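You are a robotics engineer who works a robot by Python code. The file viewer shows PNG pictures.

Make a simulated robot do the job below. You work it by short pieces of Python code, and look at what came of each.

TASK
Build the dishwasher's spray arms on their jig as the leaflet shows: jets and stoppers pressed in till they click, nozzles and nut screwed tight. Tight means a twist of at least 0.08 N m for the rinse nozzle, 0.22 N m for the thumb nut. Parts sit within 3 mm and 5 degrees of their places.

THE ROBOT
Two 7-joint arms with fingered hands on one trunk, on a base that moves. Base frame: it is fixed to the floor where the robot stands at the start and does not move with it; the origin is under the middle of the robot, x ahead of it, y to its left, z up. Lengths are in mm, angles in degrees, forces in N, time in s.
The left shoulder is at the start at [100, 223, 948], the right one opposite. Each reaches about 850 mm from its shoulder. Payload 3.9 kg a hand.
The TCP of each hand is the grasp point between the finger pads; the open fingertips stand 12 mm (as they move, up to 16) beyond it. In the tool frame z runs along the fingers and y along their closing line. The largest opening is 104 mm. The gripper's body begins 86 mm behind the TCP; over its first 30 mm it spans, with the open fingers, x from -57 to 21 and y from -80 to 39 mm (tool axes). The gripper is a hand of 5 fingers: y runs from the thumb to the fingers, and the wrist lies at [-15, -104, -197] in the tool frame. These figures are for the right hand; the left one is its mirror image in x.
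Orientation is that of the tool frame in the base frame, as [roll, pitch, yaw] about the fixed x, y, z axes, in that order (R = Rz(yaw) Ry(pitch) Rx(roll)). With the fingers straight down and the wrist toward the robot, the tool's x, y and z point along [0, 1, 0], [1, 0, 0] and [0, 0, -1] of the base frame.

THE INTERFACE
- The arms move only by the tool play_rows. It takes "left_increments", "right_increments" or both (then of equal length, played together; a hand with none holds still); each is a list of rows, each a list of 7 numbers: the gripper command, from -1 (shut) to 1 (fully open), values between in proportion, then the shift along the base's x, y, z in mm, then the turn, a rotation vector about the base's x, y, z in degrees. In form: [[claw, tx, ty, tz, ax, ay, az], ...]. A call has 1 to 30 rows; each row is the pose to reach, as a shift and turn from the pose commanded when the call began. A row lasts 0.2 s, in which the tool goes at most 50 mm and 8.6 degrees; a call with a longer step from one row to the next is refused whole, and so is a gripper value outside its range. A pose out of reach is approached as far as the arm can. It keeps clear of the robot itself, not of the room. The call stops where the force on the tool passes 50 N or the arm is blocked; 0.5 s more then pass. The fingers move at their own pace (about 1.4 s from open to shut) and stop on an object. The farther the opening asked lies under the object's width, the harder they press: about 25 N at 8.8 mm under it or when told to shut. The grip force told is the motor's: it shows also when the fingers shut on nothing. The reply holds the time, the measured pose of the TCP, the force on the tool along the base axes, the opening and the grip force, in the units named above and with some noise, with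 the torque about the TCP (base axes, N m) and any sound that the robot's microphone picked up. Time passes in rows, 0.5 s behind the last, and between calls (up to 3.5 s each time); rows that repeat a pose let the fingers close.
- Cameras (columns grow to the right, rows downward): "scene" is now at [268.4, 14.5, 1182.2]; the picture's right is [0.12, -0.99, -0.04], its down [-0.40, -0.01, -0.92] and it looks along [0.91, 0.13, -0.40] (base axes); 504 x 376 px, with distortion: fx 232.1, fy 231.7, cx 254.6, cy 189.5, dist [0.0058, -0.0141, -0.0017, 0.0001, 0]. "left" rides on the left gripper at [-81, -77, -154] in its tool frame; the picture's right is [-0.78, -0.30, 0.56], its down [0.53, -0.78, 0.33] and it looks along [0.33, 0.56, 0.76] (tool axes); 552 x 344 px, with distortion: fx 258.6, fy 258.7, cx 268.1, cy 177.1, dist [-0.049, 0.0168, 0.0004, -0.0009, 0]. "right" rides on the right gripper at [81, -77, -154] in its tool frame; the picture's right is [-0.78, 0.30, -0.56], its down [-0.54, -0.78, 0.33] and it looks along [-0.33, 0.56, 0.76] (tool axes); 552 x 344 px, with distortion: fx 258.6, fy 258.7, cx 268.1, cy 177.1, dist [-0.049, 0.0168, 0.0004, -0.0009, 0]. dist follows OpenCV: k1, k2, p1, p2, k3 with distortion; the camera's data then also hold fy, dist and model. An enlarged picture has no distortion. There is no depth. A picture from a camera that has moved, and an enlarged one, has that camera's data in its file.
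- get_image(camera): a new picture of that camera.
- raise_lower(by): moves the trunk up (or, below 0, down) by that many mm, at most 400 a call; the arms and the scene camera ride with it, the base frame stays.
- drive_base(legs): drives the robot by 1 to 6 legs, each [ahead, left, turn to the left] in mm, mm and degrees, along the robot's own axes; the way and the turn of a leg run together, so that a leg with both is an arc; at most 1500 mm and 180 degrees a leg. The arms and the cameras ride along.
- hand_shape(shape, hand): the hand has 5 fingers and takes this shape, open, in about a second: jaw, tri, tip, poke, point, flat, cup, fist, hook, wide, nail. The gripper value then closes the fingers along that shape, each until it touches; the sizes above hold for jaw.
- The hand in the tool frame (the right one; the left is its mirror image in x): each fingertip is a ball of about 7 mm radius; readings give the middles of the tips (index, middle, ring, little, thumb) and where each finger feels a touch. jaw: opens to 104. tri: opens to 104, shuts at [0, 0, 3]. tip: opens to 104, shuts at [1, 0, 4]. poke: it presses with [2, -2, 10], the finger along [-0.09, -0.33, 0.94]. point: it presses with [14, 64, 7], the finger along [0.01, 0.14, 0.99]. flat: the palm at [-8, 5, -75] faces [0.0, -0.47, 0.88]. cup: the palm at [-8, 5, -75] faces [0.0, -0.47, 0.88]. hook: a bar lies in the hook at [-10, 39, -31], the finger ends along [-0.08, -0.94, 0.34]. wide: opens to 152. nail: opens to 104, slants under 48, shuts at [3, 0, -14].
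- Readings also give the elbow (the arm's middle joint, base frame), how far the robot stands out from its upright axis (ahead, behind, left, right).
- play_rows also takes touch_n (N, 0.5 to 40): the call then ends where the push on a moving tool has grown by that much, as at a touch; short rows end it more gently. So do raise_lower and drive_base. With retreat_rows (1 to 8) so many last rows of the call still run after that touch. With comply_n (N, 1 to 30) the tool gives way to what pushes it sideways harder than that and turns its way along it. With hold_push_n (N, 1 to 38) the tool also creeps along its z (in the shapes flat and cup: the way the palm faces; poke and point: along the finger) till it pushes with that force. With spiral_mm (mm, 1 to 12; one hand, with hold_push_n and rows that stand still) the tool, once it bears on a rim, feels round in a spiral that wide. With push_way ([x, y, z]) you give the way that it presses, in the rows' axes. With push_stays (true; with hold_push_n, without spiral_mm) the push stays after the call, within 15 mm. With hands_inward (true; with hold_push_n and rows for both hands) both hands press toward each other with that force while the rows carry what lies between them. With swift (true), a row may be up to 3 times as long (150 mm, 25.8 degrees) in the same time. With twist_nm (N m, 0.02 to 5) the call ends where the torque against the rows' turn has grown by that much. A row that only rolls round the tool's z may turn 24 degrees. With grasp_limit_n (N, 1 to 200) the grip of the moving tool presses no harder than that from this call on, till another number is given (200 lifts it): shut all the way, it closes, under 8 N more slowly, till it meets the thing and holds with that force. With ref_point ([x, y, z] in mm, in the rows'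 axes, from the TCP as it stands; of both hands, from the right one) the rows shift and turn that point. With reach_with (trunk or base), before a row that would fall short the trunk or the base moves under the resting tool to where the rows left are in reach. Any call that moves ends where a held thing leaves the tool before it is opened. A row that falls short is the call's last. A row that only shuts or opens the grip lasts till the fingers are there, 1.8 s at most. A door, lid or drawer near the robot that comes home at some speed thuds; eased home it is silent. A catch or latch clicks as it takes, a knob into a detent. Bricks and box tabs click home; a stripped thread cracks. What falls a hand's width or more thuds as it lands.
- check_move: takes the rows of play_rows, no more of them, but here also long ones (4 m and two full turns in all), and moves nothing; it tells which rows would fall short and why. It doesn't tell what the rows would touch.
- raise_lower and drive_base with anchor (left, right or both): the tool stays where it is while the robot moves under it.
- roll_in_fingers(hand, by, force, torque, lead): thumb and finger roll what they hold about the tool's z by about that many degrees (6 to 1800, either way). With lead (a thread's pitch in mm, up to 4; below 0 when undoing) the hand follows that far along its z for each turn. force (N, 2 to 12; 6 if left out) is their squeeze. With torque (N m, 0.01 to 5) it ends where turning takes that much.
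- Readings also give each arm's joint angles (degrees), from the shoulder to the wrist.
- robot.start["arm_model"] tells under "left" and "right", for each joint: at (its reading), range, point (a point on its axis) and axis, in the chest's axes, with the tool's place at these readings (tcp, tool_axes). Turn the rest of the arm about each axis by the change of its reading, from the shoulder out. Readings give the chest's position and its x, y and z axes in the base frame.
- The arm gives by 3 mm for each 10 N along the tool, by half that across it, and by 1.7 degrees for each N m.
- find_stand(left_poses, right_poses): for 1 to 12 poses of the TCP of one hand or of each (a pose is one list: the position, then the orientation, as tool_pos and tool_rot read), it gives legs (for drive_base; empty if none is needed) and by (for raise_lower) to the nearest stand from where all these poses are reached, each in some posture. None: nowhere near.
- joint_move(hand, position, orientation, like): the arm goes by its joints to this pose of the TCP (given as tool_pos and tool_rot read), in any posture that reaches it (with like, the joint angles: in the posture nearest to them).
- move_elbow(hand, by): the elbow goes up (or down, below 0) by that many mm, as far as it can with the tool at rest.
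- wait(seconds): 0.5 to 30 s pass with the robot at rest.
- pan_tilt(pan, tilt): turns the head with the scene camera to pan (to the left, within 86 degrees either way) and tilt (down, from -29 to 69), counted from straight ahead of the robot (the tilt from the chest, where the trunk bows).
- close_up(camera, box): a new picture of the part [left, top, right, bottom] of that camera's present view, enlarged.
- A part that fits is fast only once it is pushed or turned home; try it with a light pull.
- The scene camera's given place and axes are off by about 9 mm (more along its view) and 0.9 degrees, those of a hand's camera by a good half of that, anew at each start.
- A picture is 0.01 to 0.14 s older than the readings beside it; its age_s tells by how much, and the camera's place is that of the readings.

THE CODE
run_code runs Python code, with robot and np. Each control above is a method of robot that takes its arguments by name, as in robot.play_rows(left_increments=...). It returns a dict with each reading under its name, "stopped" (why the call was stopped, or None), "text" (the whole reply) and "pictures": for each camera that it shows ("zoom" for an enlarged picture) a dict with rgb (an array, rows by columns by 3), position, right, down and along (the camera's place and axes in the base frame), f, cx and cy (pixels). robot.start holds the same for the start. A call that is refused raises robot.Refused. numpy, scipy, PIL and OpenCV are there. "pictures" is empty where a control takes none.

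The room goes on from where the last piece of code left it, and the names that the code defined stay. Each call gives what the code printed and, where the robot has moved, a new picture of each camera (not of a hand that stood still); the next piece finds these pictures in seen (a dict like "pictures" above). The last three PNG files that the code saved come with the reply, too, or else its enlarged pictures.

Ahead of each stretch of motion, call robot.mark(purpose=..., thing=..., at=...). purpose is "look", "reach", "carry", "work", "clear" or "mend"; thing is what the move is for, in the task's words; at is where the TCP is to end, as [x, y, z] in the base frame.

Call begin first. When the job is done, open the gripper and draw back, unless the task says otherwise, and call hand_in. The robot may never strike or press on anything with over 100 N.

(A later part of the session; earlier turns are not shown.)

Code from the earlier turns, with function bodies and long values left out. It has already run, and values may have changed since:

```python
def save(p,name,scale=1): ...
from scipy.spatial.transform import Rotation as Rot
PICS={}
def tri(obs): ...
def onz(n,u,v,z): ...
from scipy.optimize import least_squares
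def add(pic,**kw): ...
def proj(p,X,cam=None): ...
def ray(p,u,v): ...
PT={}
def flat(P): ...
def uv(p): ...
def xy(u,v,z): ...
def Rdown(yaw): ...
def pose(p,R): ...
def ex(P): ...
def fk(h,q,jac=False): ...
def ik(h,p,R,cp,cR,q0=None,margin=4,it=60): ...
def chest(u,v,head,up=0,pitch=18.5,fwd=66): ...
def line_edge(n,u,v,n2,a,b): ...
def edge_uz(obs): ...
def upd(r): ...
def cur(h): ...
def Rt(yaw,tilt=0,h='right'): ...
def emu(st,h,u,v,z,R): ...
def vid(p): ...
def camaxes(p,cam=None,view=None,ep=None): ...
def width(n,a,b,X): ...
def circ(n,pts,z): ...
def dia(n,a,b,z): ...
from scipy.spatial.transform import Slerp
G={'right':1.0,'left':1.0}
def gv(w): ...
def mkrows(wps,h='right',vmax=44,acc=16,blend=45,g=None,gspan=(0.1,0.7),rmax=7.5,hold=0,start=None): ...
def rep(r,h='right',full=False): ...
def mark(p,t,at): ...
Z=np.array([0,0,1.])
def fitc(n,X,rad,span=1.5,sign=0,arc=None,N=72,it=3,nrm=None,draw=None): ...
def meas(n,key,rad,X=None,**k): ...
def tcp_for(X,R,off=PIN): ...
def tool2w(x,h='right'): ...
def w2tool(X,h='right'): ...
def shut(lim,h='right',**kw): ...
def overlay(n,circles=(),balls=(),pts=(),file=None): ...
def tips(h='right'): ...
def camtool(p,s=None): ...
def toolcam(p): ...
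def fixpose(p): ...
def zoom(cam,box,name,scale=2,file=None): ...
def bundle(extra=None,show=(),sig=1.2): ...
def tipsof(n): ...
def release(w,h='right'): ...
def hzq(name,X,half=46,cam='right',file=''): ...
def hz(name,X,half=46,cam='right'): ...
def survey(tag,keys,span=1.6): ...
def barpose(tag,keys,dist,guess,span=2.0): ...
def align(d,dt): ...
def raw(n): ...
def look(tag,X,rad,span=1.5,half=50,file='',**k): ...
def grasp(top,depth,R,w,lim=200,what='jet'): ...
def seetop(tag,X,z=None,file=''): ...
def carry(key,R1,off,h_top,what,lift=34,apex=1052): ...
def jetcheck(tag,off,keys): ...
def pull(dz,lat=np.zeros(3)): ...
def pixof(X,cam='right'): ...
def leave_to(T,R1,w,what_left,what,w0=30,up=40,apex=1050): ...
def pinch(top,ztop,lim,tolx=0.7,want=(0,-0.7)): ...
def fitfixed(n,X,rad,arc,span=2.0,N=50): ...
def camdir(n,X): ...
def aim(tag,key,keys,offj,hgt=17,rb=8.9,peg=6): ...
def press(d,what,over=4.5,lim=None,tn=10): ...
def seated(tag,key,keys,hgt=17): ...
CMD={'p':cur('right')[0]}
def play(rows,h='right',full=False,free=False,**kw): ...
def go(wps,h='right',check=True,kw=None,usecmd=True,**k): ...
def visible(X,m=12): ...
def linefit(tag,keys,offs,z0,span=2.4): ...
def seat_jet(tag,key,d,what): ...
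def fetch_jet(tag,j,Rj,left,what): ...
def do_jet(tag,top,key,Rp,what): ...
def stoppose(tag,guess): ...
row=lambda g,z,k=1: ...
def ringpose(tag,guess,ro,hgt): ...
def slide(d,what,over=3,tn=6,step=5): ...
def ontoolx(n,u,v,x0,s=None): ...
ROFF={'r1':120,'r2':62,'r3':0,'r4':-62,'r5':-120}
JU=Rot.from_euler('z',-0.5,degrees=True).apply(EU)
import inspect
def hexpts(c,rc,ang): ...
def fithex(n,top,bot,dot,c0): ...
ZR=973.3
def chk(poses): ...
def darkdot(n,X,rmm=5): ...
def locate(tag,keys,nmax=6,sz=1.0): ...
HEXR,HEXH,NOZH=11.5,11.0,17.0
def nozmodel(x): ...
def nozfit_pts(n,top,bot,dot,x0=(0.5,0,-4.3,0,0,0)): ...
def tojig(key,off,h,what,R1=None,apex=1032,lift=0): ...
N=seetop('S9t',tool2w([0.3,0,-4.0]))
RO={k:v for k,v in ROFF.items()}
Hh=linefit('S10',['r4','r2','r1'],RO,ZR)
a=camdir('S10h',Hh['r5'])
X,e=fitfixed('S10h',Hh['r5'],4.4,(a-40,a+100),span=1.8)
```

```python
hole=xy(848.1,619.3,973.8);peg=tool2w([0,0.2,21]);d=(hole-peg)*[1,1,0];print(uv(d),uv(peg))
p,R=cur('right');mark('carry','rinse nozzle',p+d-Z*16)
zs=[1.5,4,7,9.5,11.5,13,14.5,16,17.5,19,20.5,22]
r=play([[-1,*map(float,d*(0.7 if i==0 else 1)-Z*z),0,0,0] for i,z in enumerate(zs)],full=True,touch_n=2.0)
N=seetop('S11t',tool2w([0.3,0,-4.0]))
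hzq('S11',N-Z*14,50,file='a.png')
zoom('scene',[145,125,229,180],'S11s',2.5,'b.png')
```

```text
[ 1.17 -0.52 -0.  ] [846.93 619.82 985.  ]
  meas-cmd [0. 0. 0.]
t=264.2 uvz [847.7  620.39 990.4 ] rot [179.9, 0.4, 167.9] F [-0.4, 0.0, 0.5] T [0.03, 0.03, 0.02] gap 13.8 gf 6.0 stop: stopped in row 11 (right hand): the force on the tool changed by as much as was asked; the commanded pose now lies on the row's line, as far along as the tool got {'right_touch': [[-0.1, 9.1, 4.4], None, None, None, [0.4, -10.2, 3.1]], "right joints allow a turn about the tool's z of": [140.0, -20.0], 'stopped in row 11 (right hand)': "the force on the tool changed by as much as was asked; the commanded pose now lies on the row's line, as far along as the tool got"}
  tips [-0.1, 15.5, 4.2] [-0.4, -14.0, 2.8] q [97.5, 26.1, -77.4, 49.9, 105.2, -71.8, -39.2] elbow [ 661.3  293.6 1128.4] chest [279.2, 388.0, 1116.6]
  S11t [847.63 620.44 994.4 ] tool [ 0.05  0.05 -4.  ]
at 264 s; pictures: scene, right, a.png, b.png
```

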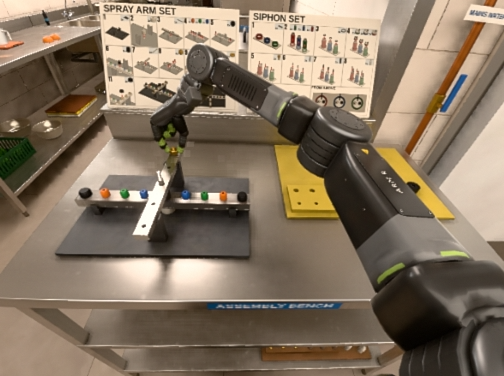

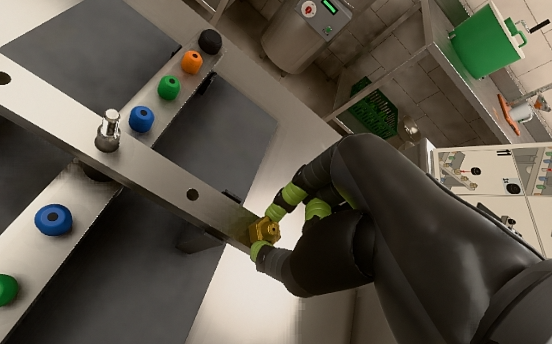

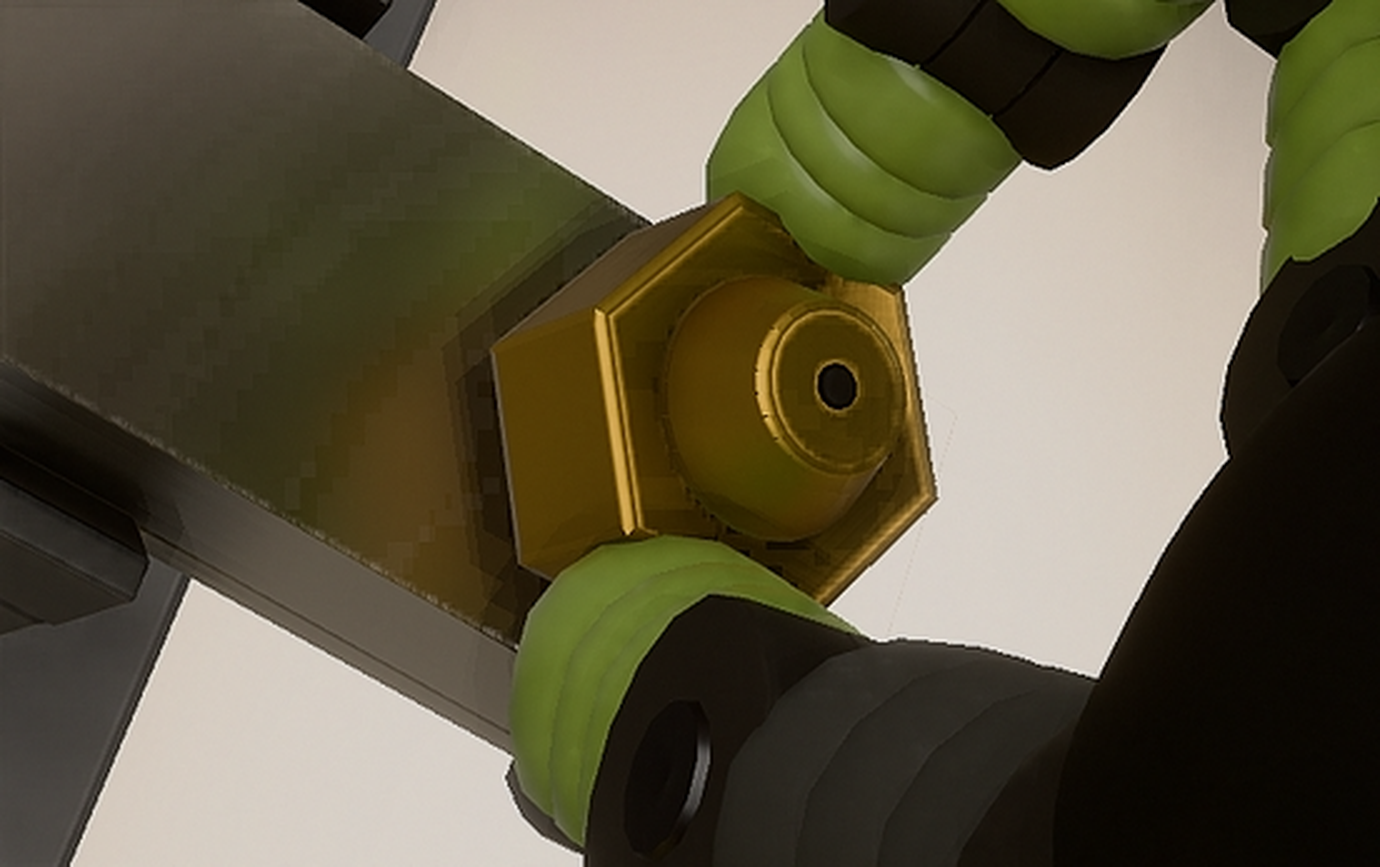

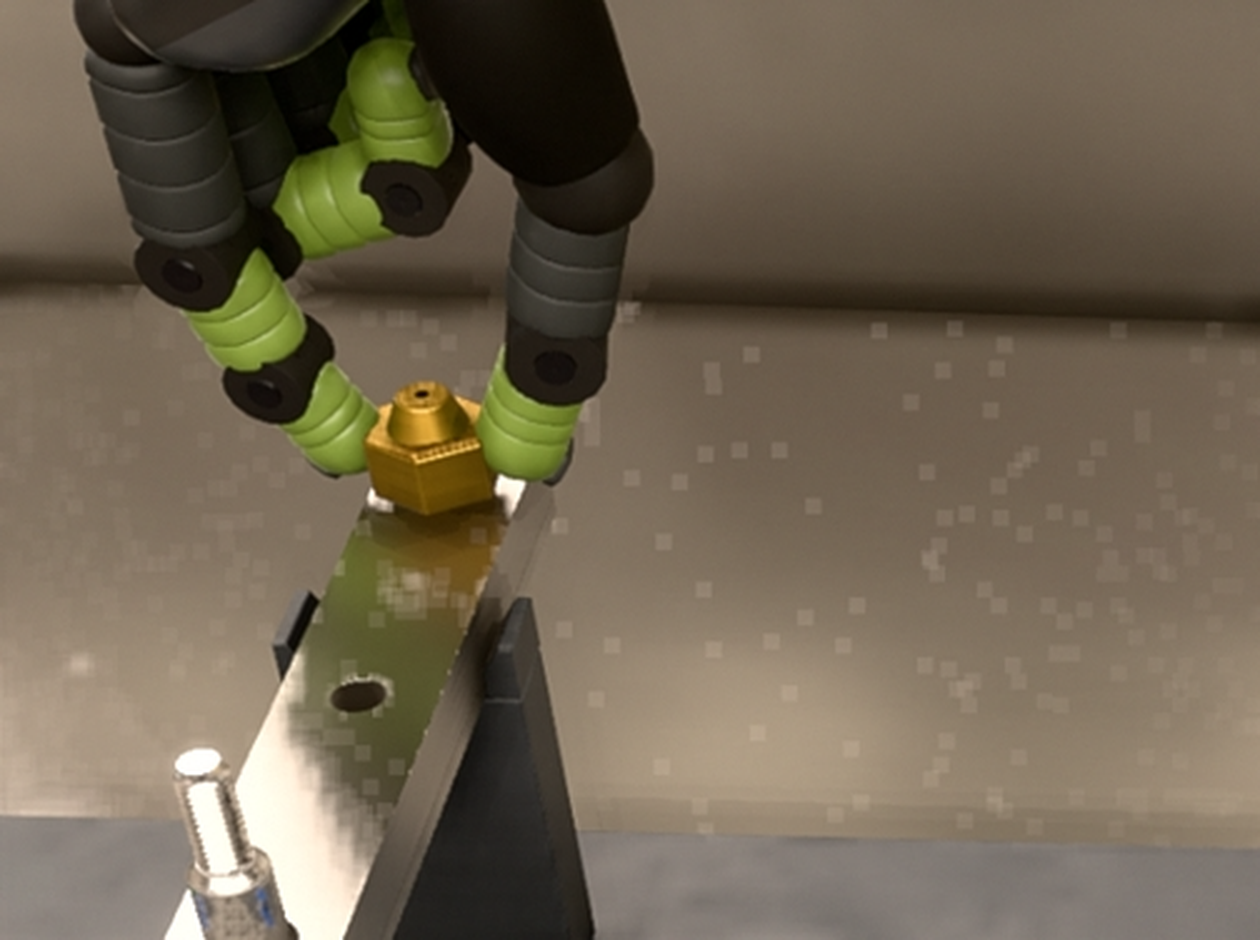

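```python
p,R=cur('right');mark('work','rinse nozzle',p-Z*3)
r=upd(robot.roll_in_fingers(hand='right',by=120,force=6,torque=0.1,lead=1.5));CMD['p']=cur('right')[0]
rep(r,full=True);print(r['text'][-500:])
N=seetop('S12t',N)
hzq('S12',N-Z*14,50,file='a.png')
zoom('scene',[145,125,229,180],'S12s',2.5,'b.png')
```

```text
t=273.1 uvz [848.43 619.83 989.4 ] rot [179.9, 0.4, 167.9] F [0.1, 0.6, -0.1] T [-0.03, -0.03, 0.04] gap 19.6 gf 0.0 stop: None {'fingers rolled': 123.0, 'strokes': 4}
  tips [6.1, 18.6, 5.3] [-6.4, -17.7, 3.5] q [97.4, 26.3, -77.4, 50.3, 105.1, -71.8, -39.0] elbow [ 660.19  292.05 1129.4 ] chest [279.6, 388.1, 1116.6]
 -51.4], [-24.9, -5.6, -59.1], [-37.5, -6.7, -65.8], [-6.4, -17.7, 3.5]]
right_joint angles: [97.4, 26.3, -77.4, 50.3, 105.1, -71.8, -39.0]
right_elbow: [705.7, 152.1, 1129.4]
trunk travel left (down, up): [-233.0, 159.0]
robot x, y, heading: [280.4, 389.8, 17.1]
stands out: [725.0, 401.0, 567.0, 420.0]
chest position: [279.6, 388.1, 1116.6]
chest axes: [[0.9524, 0.2903, -0.0932], [-0.2916, 0.9565, -0.0006], [0.0889, 0.0277, 0.9957]]
head pan, tilt: [-29.9, 38.0]
fingers rolled: 123.0
strokes: 4
  S12t [847.19 620.05 994.4 ] tool [ 1.21  0.22 -5.01]
at 273 s; pictures: scene, right, a.png, b.png
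```

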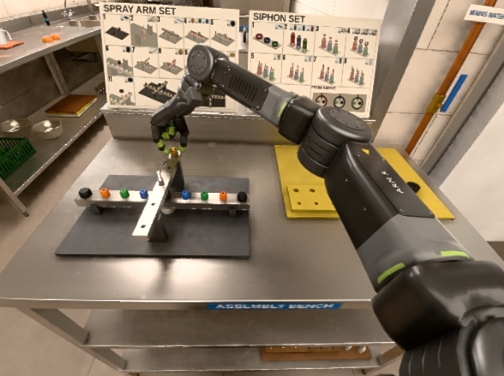

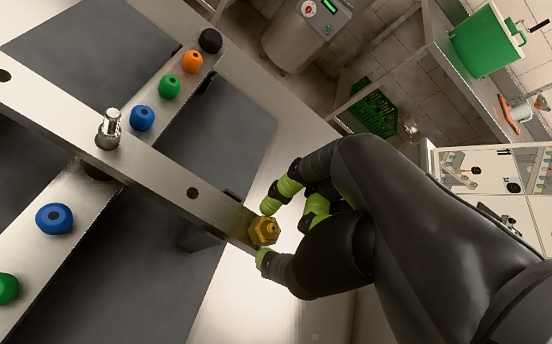

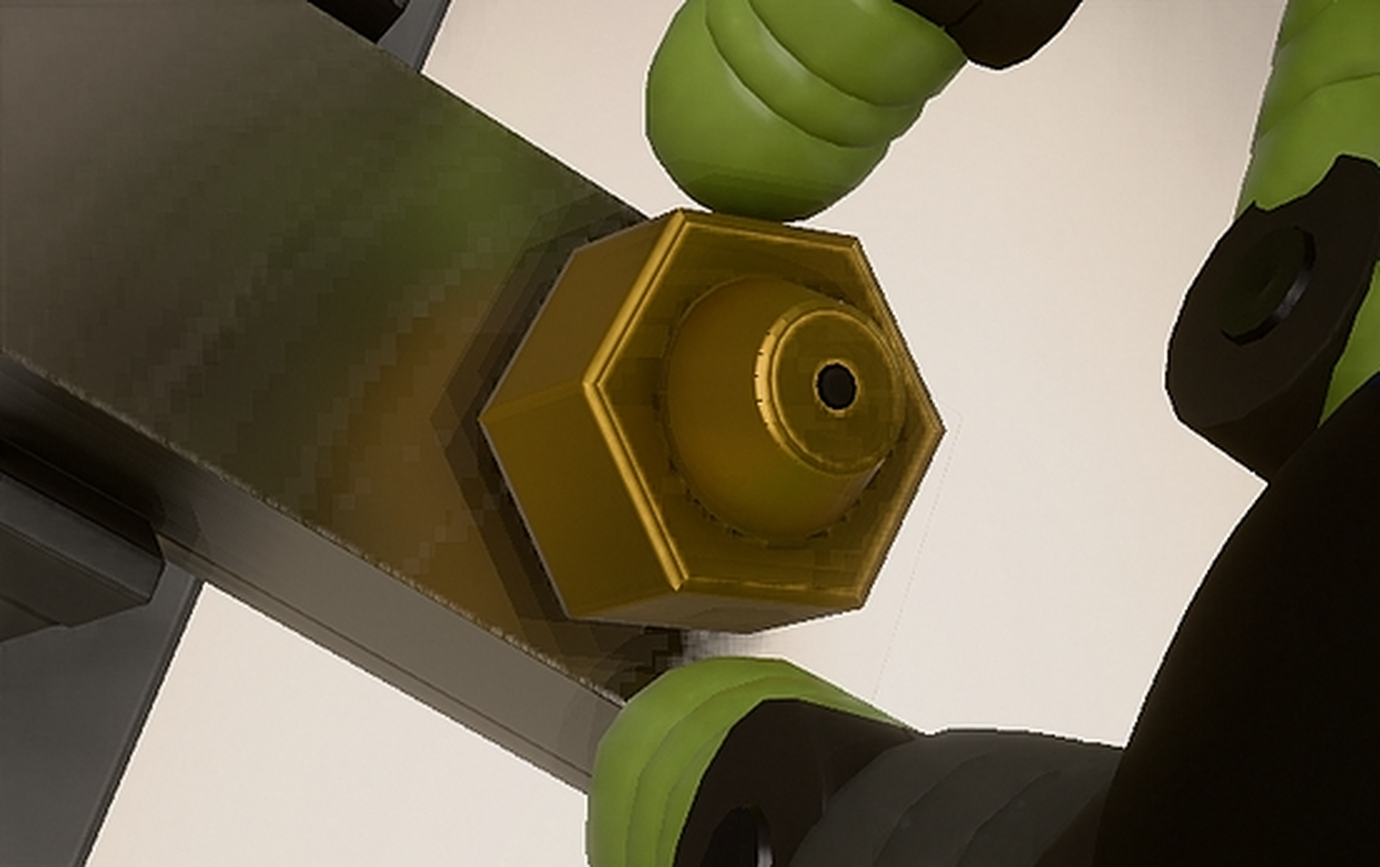

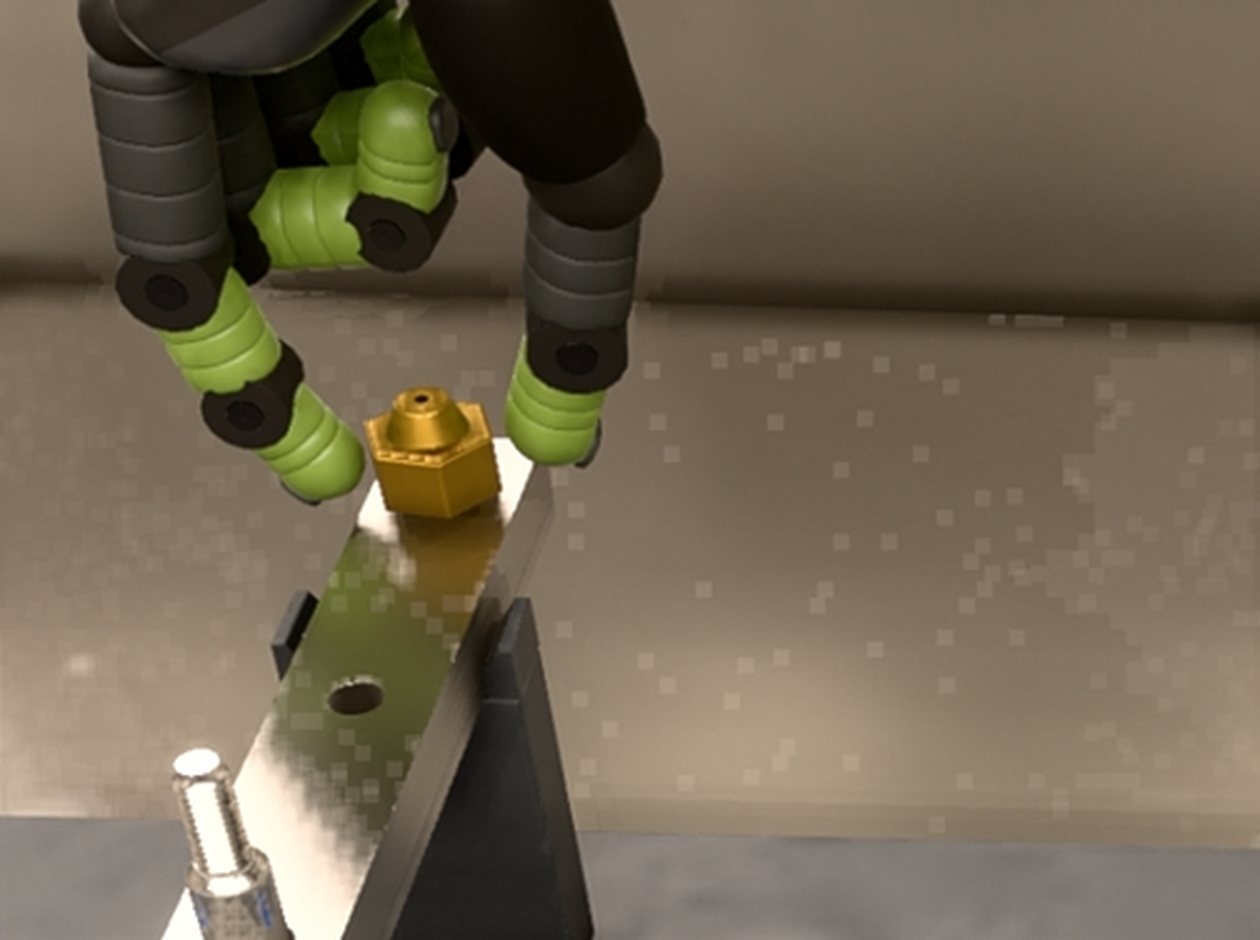

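```python
p,R=cur('right');mark('work','rinse nozzle',p-Z*2.7)
r=upd(robot.roll_in_fingers(hand='right',by=600,force=7,torque=0.13,lead=1.8));CMD['p']=cur('right')[0]
rep(r,full=True);print(r['text'][-400:])
hzq('S13',N-Z*16,50,file='a.png')
zoom('scene',[145,125,229,180],'S13s',2.5,'b.png')
```

```text
t=303.3 uvz [848.49 618.1  987.4 ] rot [179.9, 0.4, 167.9] F [-0.2, -0.5, 0.3] T [0.01, -0.01, 0.02] gap 23.1 gf 0.0 stop: None {'left_mean force': [0.22, -0.04, 0.02], 'right_mean force': [-0.13, 0.15, 0.19], 'fingers rolled': 598.0, 'strokes': 14}
  tips [6.5, 20.1, 3.9] [-6.7, -19.5, 2.8] q [97.1, 26.4, -77.4, 50.4, 105.0, -71.5, -39.0] elbow [ 661.9   291.69 1130.5 ] chest [279.6, 388.1, 1116.6]
6.4, -77.4, 50.4, 105.0, -71.5, -39.0]
right_elbow: [707.3, 151.4, 1130.5]
trunk travel left (down, up): [-233.0, 159.0]
robot x, y, heading: [280.4, 389.8, 17.1]
stands out: [725.0, 401.0, 567.0, 421.0]
chest position: [279.6, 388.1, 1116.6]
chest axes: [[0.9524, 0.2903, -0.0931], [-0.2917, 0.9565, -0.0006], [0.0889, 0.0277, 0.9957]]
head pan, tilt: [-29.9, 38.0]
fingers rolled: 598.0
strokes: 14
at 303 s; pictures: scene, right, a.png, b.png
```

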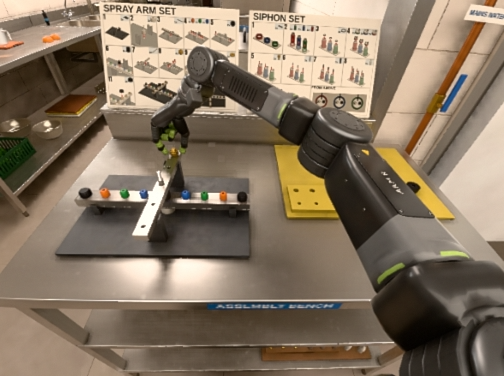

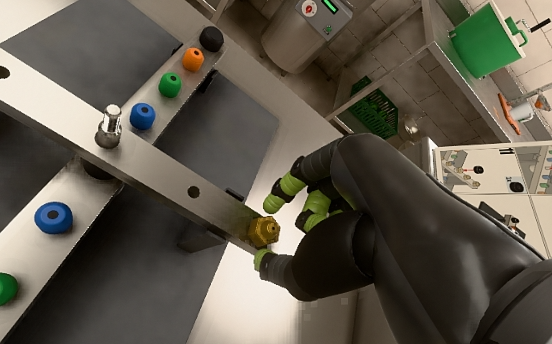

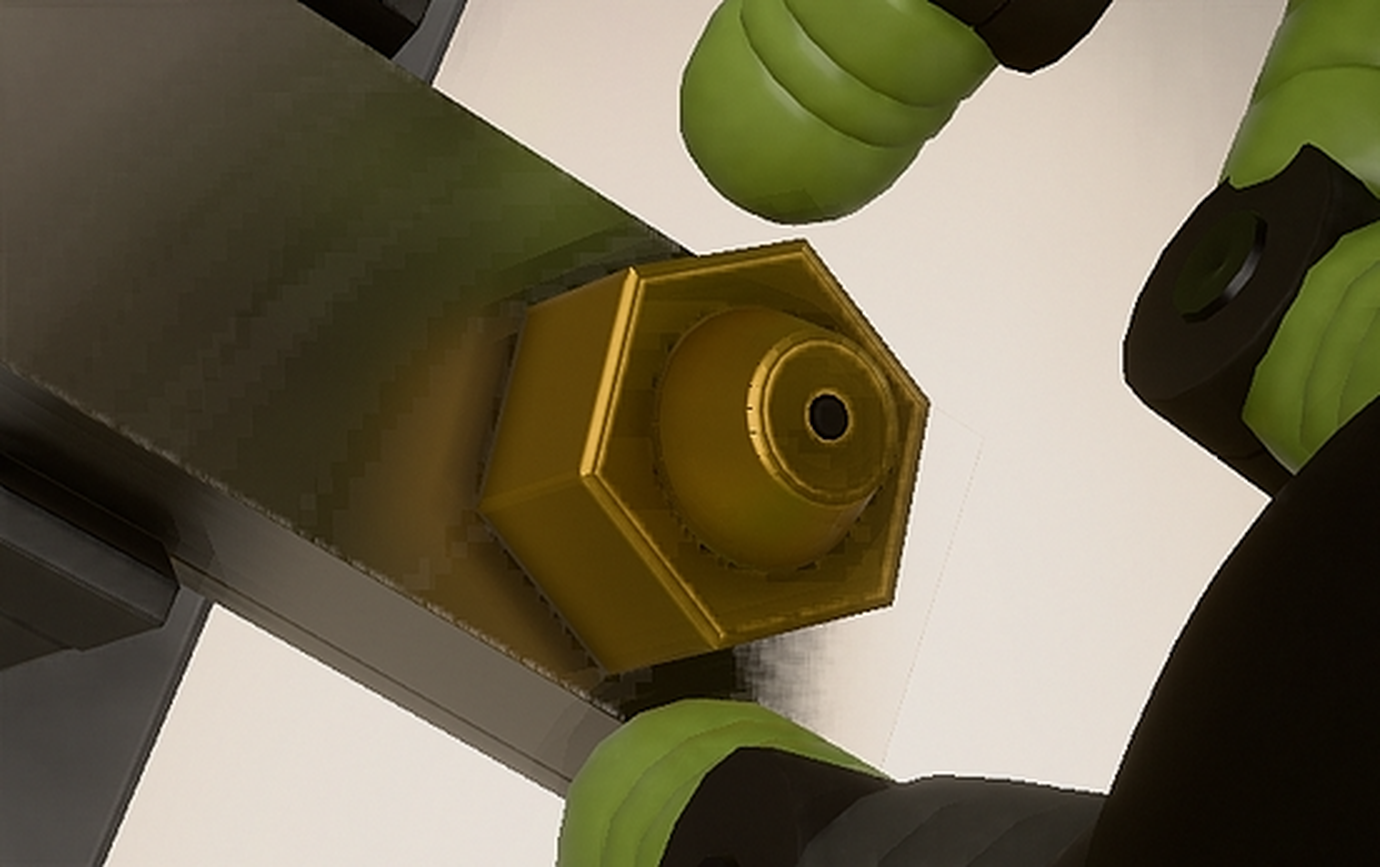

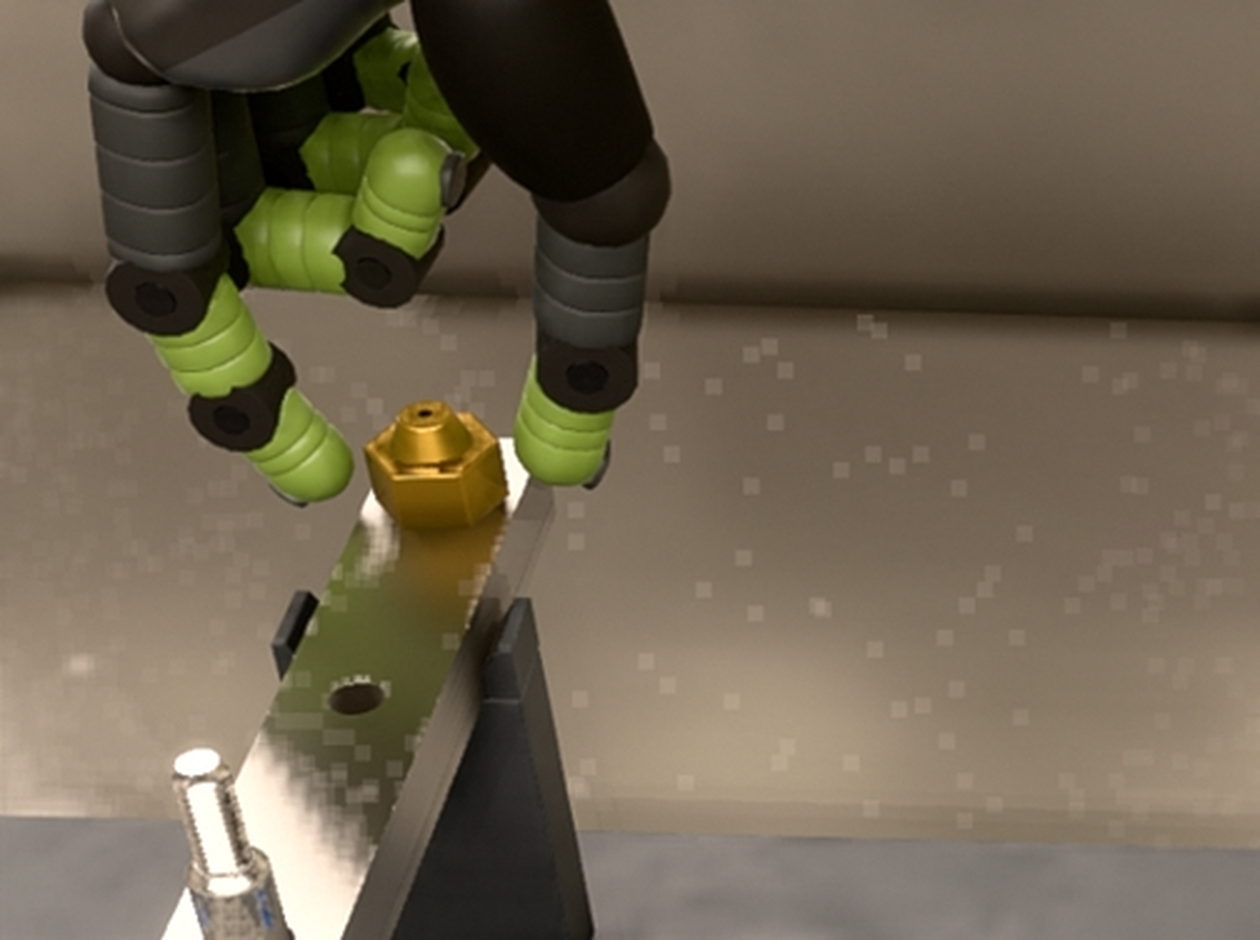

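```python
print(r['text'][:200]); print({k:v for k,v in r.items() if k not in robot.start and k!='pictures'})
def nozfit2(n,top,bot,dot,ang0):
    p,R=cur('right')
    def f(x):
        c=xy(x[0],x[1],x[2]);T=proj(n,hexpts(c+Z*HEXH,x[4],x[3]));Bq=proj(n,hexpts(c,x[4],x[3]));r=[proj(n,c+Z*17)-dot,[(x[4]-11.5)/0.1]]
        for q in top:r.append(T[np.argmin(np.linalg.norm(T-q,axis=1))]-q)
        for q in bot:r.append(Bq[np.argmin(np.linalg.norm(Bq-q,axis=1))]-q)
        return np.concatenate(r)
    best=min((least_squares(f,[*uv(tool2w([0,0,0]))[:2],974,a,11.5]) for a in (0,20,40)),key=lambda s:s.cost);print(best.x.round(2),np.abs(best.fun).max().round(1));return best.x
nozfit2('S13',[(632,267),(805,240),(929,405),(892,604),(720,645),(585,474)],[(477,508),(605,678),(527,306)],(828,416),0)
nozfit2('S12',[(680,208),(857,237),(945,430),(862,606),(678,590),(587,385)],[(479,420),(566,617)],(835,386),0)
for n,r4,dot in [('S11s',(359,695),(421,394)),('S12s',(355,696),(420,398)),('S13s',(357,697),(425,412))]:
    A=onz(n,*r4,973.6);o=PICS[n]['position'];X5=A+JU*58
    zs=np.linspace(985,1000,151);q=proj(n,X5*[1,1,0]+Z*zs[:,None]);i=np.argmin(np.abs(q[:,1]-dot[1]));print(n,uv(A),zs[i]-973.6,q[i]-dot)
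Hh=linefit('S14',['r4','r2','r1'],RO,ZR);print(uv(Hh['r5']))
```

```text
time: 303.3
left_tool_pos: [587.8, 739.0, 1180.9]
left_tool_rot: [-180.0, 0.1, 107.0]
left_wrist_force: [-0.1, -0.3, -0.4]
left_mean force: [0.22, -0.04, 0.02]
left_ft_torque: [-0.01, -0.03, 0.0]
left
{'left_mean force': [0.22, -0.04, 0.02], 'right_mean force': [-0.13, 0.15, 0.19], 'fingers rolled': 598.0, 'strokes': 14}
[847.63 618.56 974.67  36.53  11.4 ] 4.4
[847.24 620.11 977.22  21.07  11.35] 2.4
S11s [788.59 621.48 973.6 ] 20.799999999999955 [-1.59  0.18]
S12s [788.5  622.12 973.6 ] 20.199999999999932 [-3.75 -0.16]
S13s [788.16 621.62 973.6 ] 17.5 [-3.92  0.22]
  line shift [ 1.33 -1.45 -0.03] turn -0.01 n 1 res 0.0
[847.72 619.68 973.27]
at 303 s; pictures: 1123_zoom.png
```

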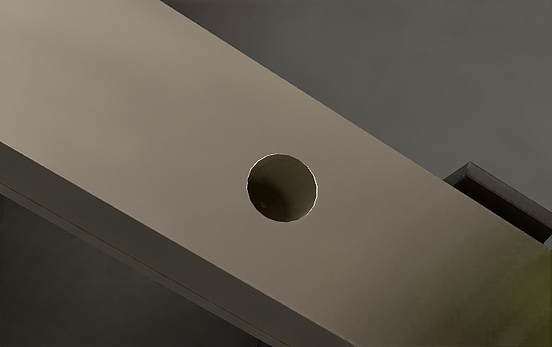

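```python
p,R=cur('right');mark('work','rinse nozzle',p-Z*0.5)
r=upd(robot.roll_in_fingers(hand='right',by=180,force=7,torque=0.13,lead=1.0));CMD['p']=cur('right')[0]
rep(r,full=True);print(r['text'][-200:])
hzq('S15',N-Z*16,50,file='a.png')
zoom('scene',[145,125,229,180],'S15s',2.5,'b.png')
```

```text
t=325.3 uvz [850.33 617.57 986.2 ] rot [179.5, 0.3, 111.7] F [0.6, 0.5, 0.4] T [0.03, 0.0, -0.02] gap 24.3 gf 0.0 stop: None {'left_mean force': [-0.08, 0.09, 0.05], 'right_mean force': [0.73, -1.99, 0.33], 'fingers rolled': 180.0, 'strokes': 5}
  tips [0.2, 19.3, 4.1] [1.2, -20.6, 3.1] q [88.4, 27.9, -64.3, 74.8, 54.8, -79.8, 36.4] elbow [ 661.29  281.35 1085.8 ] chest [278.9, 388.1, 1117.2]
439.0]
chest position: [278.9, 388.1, 1117.2]
chest axes: [[0.9523, 0.2903, -0.094], [-0.2916, 0.9565, -0.0006], [0.0897, 0.028, 0.9956]]
head pan, tilt: [-29.9, 38.0]
fingers rolled: 180.0
strokes: 5
at 325 s; pictures: scene, right, a.png, b.png
```

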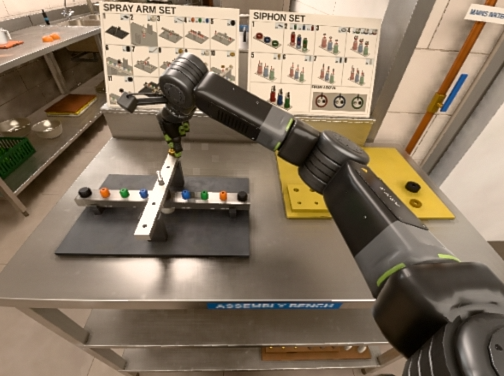

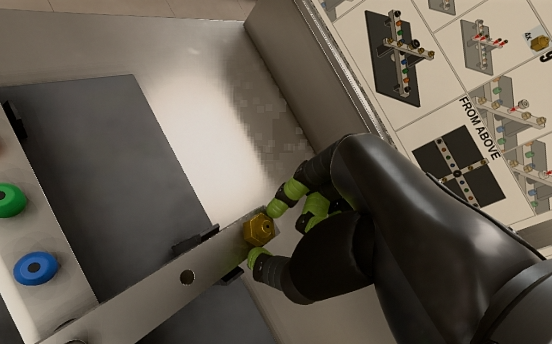

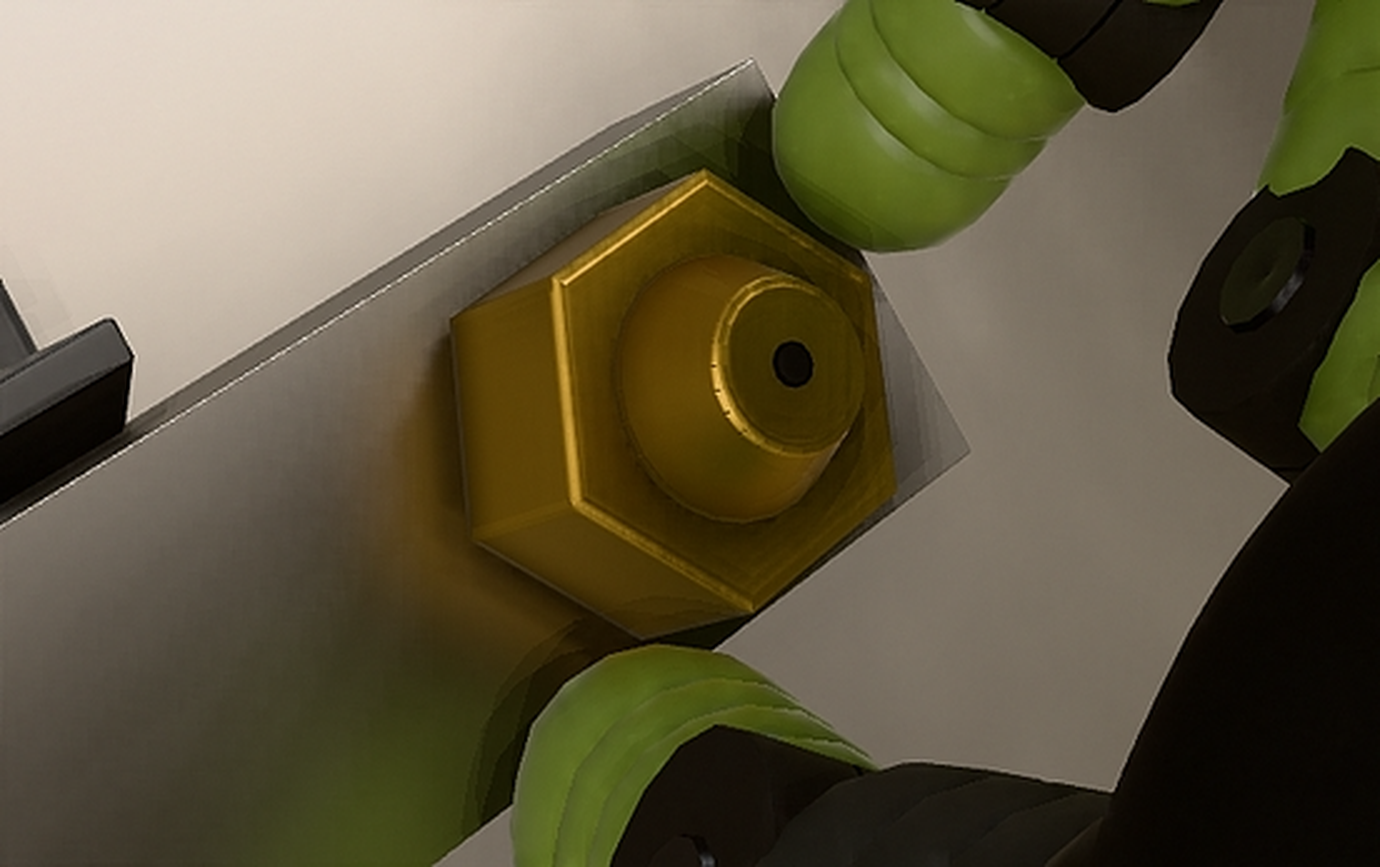

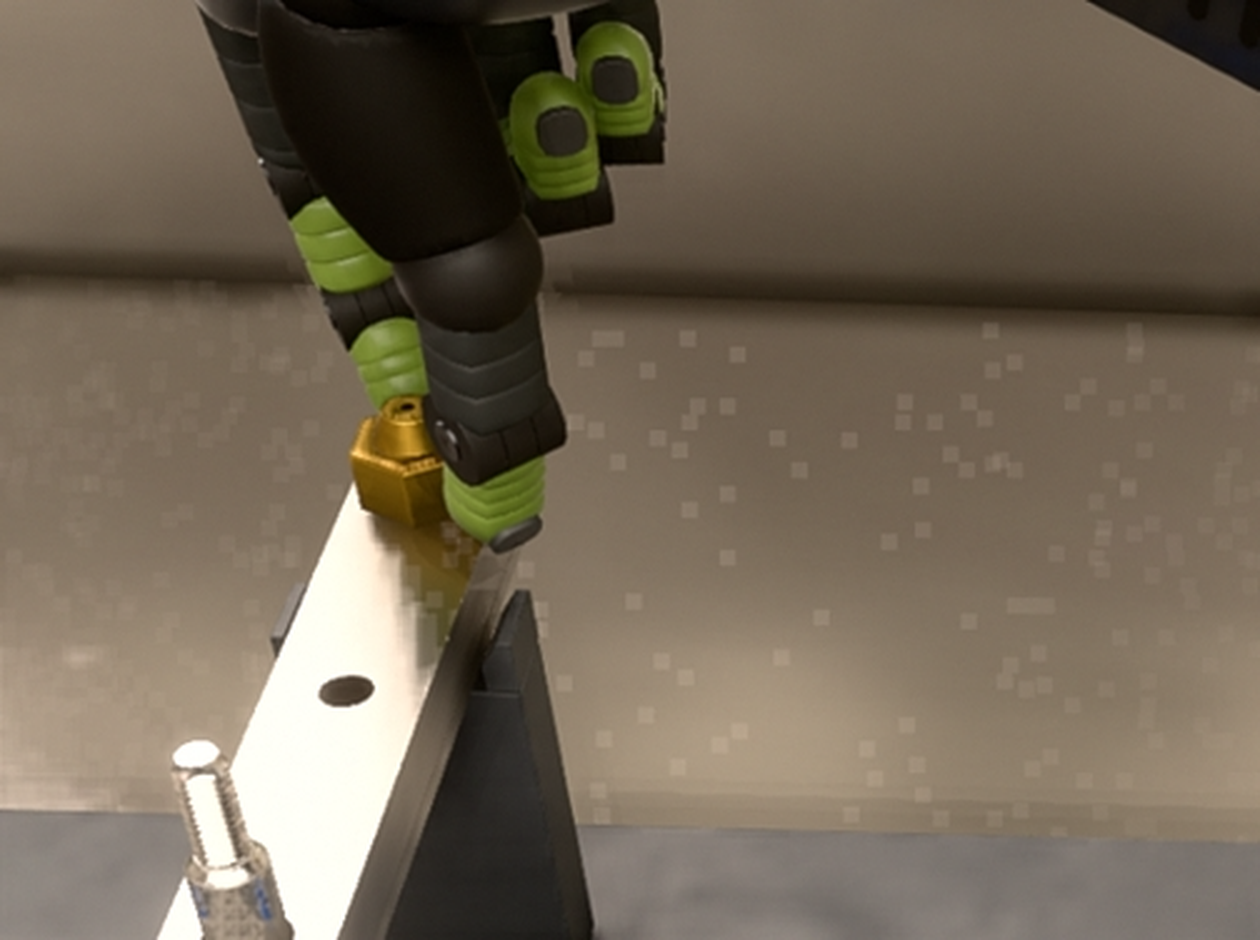

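```python
print(r['text'])
nozfit2('S15',[(705,168),(869,270),(895,495),(752,611),(571,503),(552,278)],[(450,320),(474,541),(642,640)],(792,363),0)
for n,r4,dot,hd in [('S15s',(346,691),(406,407),1.2)]:
    A=onz(n,*r4,973.6);o=PICS[n]['position'];X5=A+Rot.from_euler('z',hd,degrees=True).apply(JU)*58
    zs=np.linspace(985,1000,151);q=proj(n,X5*[1,1,0]+Z*zs[:,None]);i=np.argmin(np.abs(q[:,1]-dot[1]));print(n,uv(A),zs[i]-973.6,q[i]-dot)
X4=look('S16',xy(790,621,973.6),4.4,span=2.2)
hzq('S16b',xy(818,622,965),90,file='a.png')
zoom('scene',[110,140,230,250],'L3',2.5,'c.png')
```

```text
time: 325.3
left_tool_pos: [587.8, 739.1, 1180.8]
left_tool_rot: [-180.0, 0.1, 107.0]
left_wrist_force: [-0.5, 0.2, -0.1]
left_mean force: [-0.08, 0.09, 0.05]
left_ft_torque: [0.04, -0.02, 0.03]
left_finger_gap: 103.7
left_gripper_force: 0.0
left_shape: jaw
left_fingertips: [[-5.9, 57.8, 3.4], [11.3, 58.9, 3.7], [27.1, 59.9, -1.0], [43.3, 57.0, -19.1], [0.2, -59.3, 2.6]]
left_joint angles: [144.1, 60.5, -92.9, 115.6, 98.5, -94.1, 55.4]
left_elbow: [282.7, 908.9, 1246.7]
right_tool_pos: [957.9, 432.3, 986.2]
right_tool_rot: [179.5, 0.3, 111.7]
right_wrist_force: [0.6, 0.5, 0.4]
right_mean force: [0.73, -1.99, 0.33]
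right_ft_torque: [0.03, 0.0, -0.02]
right_finger_gap: 24.3
right_gripper_force: 0.0
right_shape: tip
right_fingertips: [[0.2, 19.3, 4.1], [-7.8, -4.0, -48.4], [-25.1, -7.4, -54.9], [-36.1, -7.6, -62.3], [1.2, -20.6, 3.1]]
right_joint angles: [88.4, 27.9, -64.3, 74.8, 54.8, -79.8, 36.4]
right_elbow: [704.6, 141.4, 1085.8]
trunk travel left (down, up): [-233.0, 159.0]
robot x, y, heading: [280.4, 389.8, 17.1]
stands out: [704.0, 402.0, 567.0, 439.0]
chest position: [278.9, 388.1, 1117.2]
chest axes: [[0.9523, 0.2903, -0.094], [-0.2916, 0.9565, -0.0006], [0.0897, 0.028, 0.9956]]
head pan, tilt: [-29.9, 38.0]
fingers rolled: 180.0
strokes: 5
[847.83 621.58 971.68  62.42  11.62] 5.2
S15s [787.85 623.15 973.6 ] 17.199999999999932 [-2.1   0.08]
  S16 [788.47 621.9  973.6 ] d [-1.53  0.9 ] dia 8.78 res 0.02
at 325 s; pictures: a.png, c.png
```

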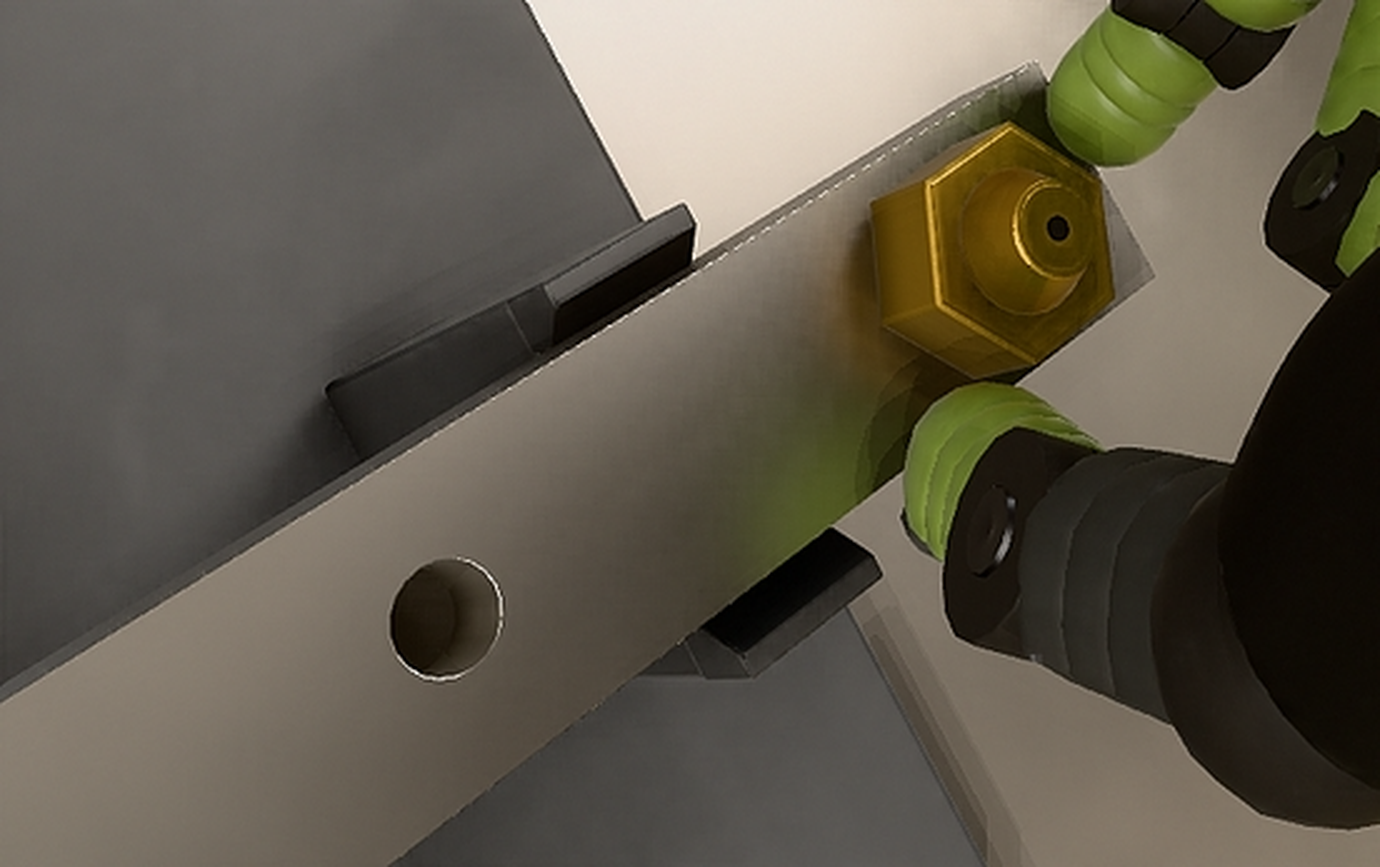

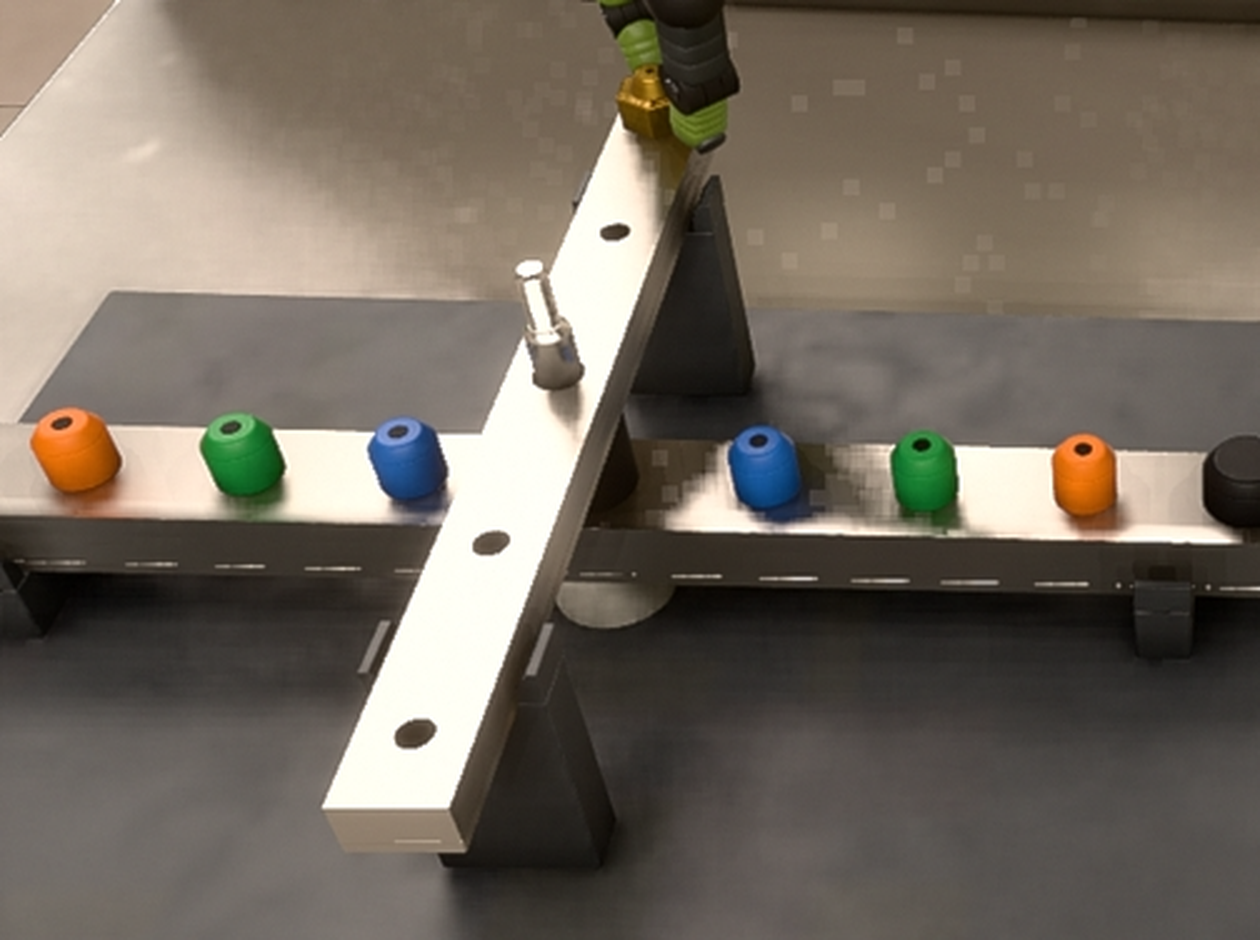

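```python
vals=[]
for i in range(12):
    q=robot.get_image(camera='scene');vals.append(q.get('right_ft_torque'))
print([k for k in q]);print(vals)
q=robot.check_move(right_increments=[[0,0,0,0,0,0,0]]);print([k for k in q])
N5=seetop('S17t',xy(847,621.7,990.8))
```

```text
['stopped', 'text', 'taken', 'pictures']
[None, None, None, None, None, None, None, None, None, None, None, None]
['stopped', 'text', 'every row is in reach', 'right fingertips at the last pose, as now bent (base frame)', 'pictures']
  S17t [846.49 621.85 990.8 ] tool [ 5.66 -0.81 -4.64]
at 325 s; pictures: scene, 1150_zoom.png
```

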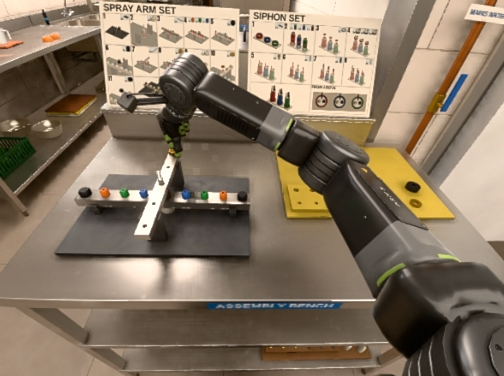

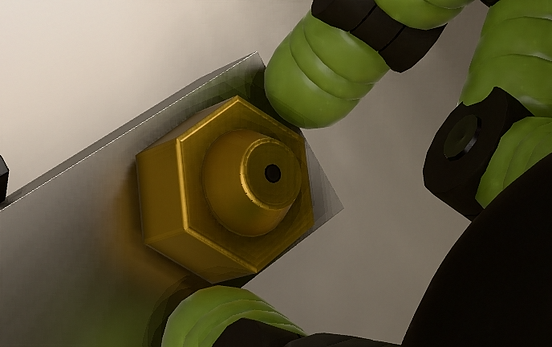

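```python
p,R=cur('right');R2=Rt(92.5);T=tcp_for(N5,R2,[0,0.3,0]);T[2]=985.6
mark('reach','rinse nozzle',T);CMD['p']=p
G['right']=gv(26)
Rm=Slerp([0,1],Rot.concatenate([R,R2]))
rows=[]
for s,dz,g in [(0.05,1.2,30),(0.17,1.6,30),(0.31,1.6,30),(0.45,1.6,30),(0.59,1.2,30),(0.73,0.6,30),(0.87,0.2,30),(0.96,0,30),(1,0,30),(1,0,30)]:
    P=p+(T-p)*min(1,s*2.2)*[1,1,0]+Z*((T-p)[2]*s+dz);rows.append([gv(g),*map(float,P-p),*map(float,(Rm(s)*R.inv()).as_rotvec(degrees=True))])
r=play(rows,full=True,free=True)
Hh=linefit('S18',['r4','r2','r1'],RO,ZR)
N5=seetop('S18t',N5)
hzq('S18',N5-Z*10,50);overlay('S18',balls=tips(),pts=[N5],file='a.png')
zoom('scene',[145,125,229,180],'S18s',2.5,'b.png')
```

```text
meas-cmd [-0.2  -0.83  0.4 ]
t=327.5 uvz [846.31 620.72 986.  ] rot [-179.9, -0.4, 171.1] F [0.7, 0.6, 0.2] T [-0.02, 0.01, -0.02] gap 28.3 gf 0.0 stop: None {"right joints allow a turn about the tool's z of": [150.0, -10.0]}
  tips [0.1, 22.2, 4.0] [0.0, -23.5, 3.6] q [89.3, 21.0, -53.9, 46.6, 87.0, -82.7, -42.5] elbow [ 654.85  318.82 1092.9 ] chest [279.1, 388.3, 1117.2]
  line shift [ 0.82 -0.83 -0.02] turn -0.0 n 1 res 0.0
  S18t [847.29 620.86 990.8 ] tool [-0.95  0.09 -4.81]
at 327 s; pictures: scene, right, a.png, b.png
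```

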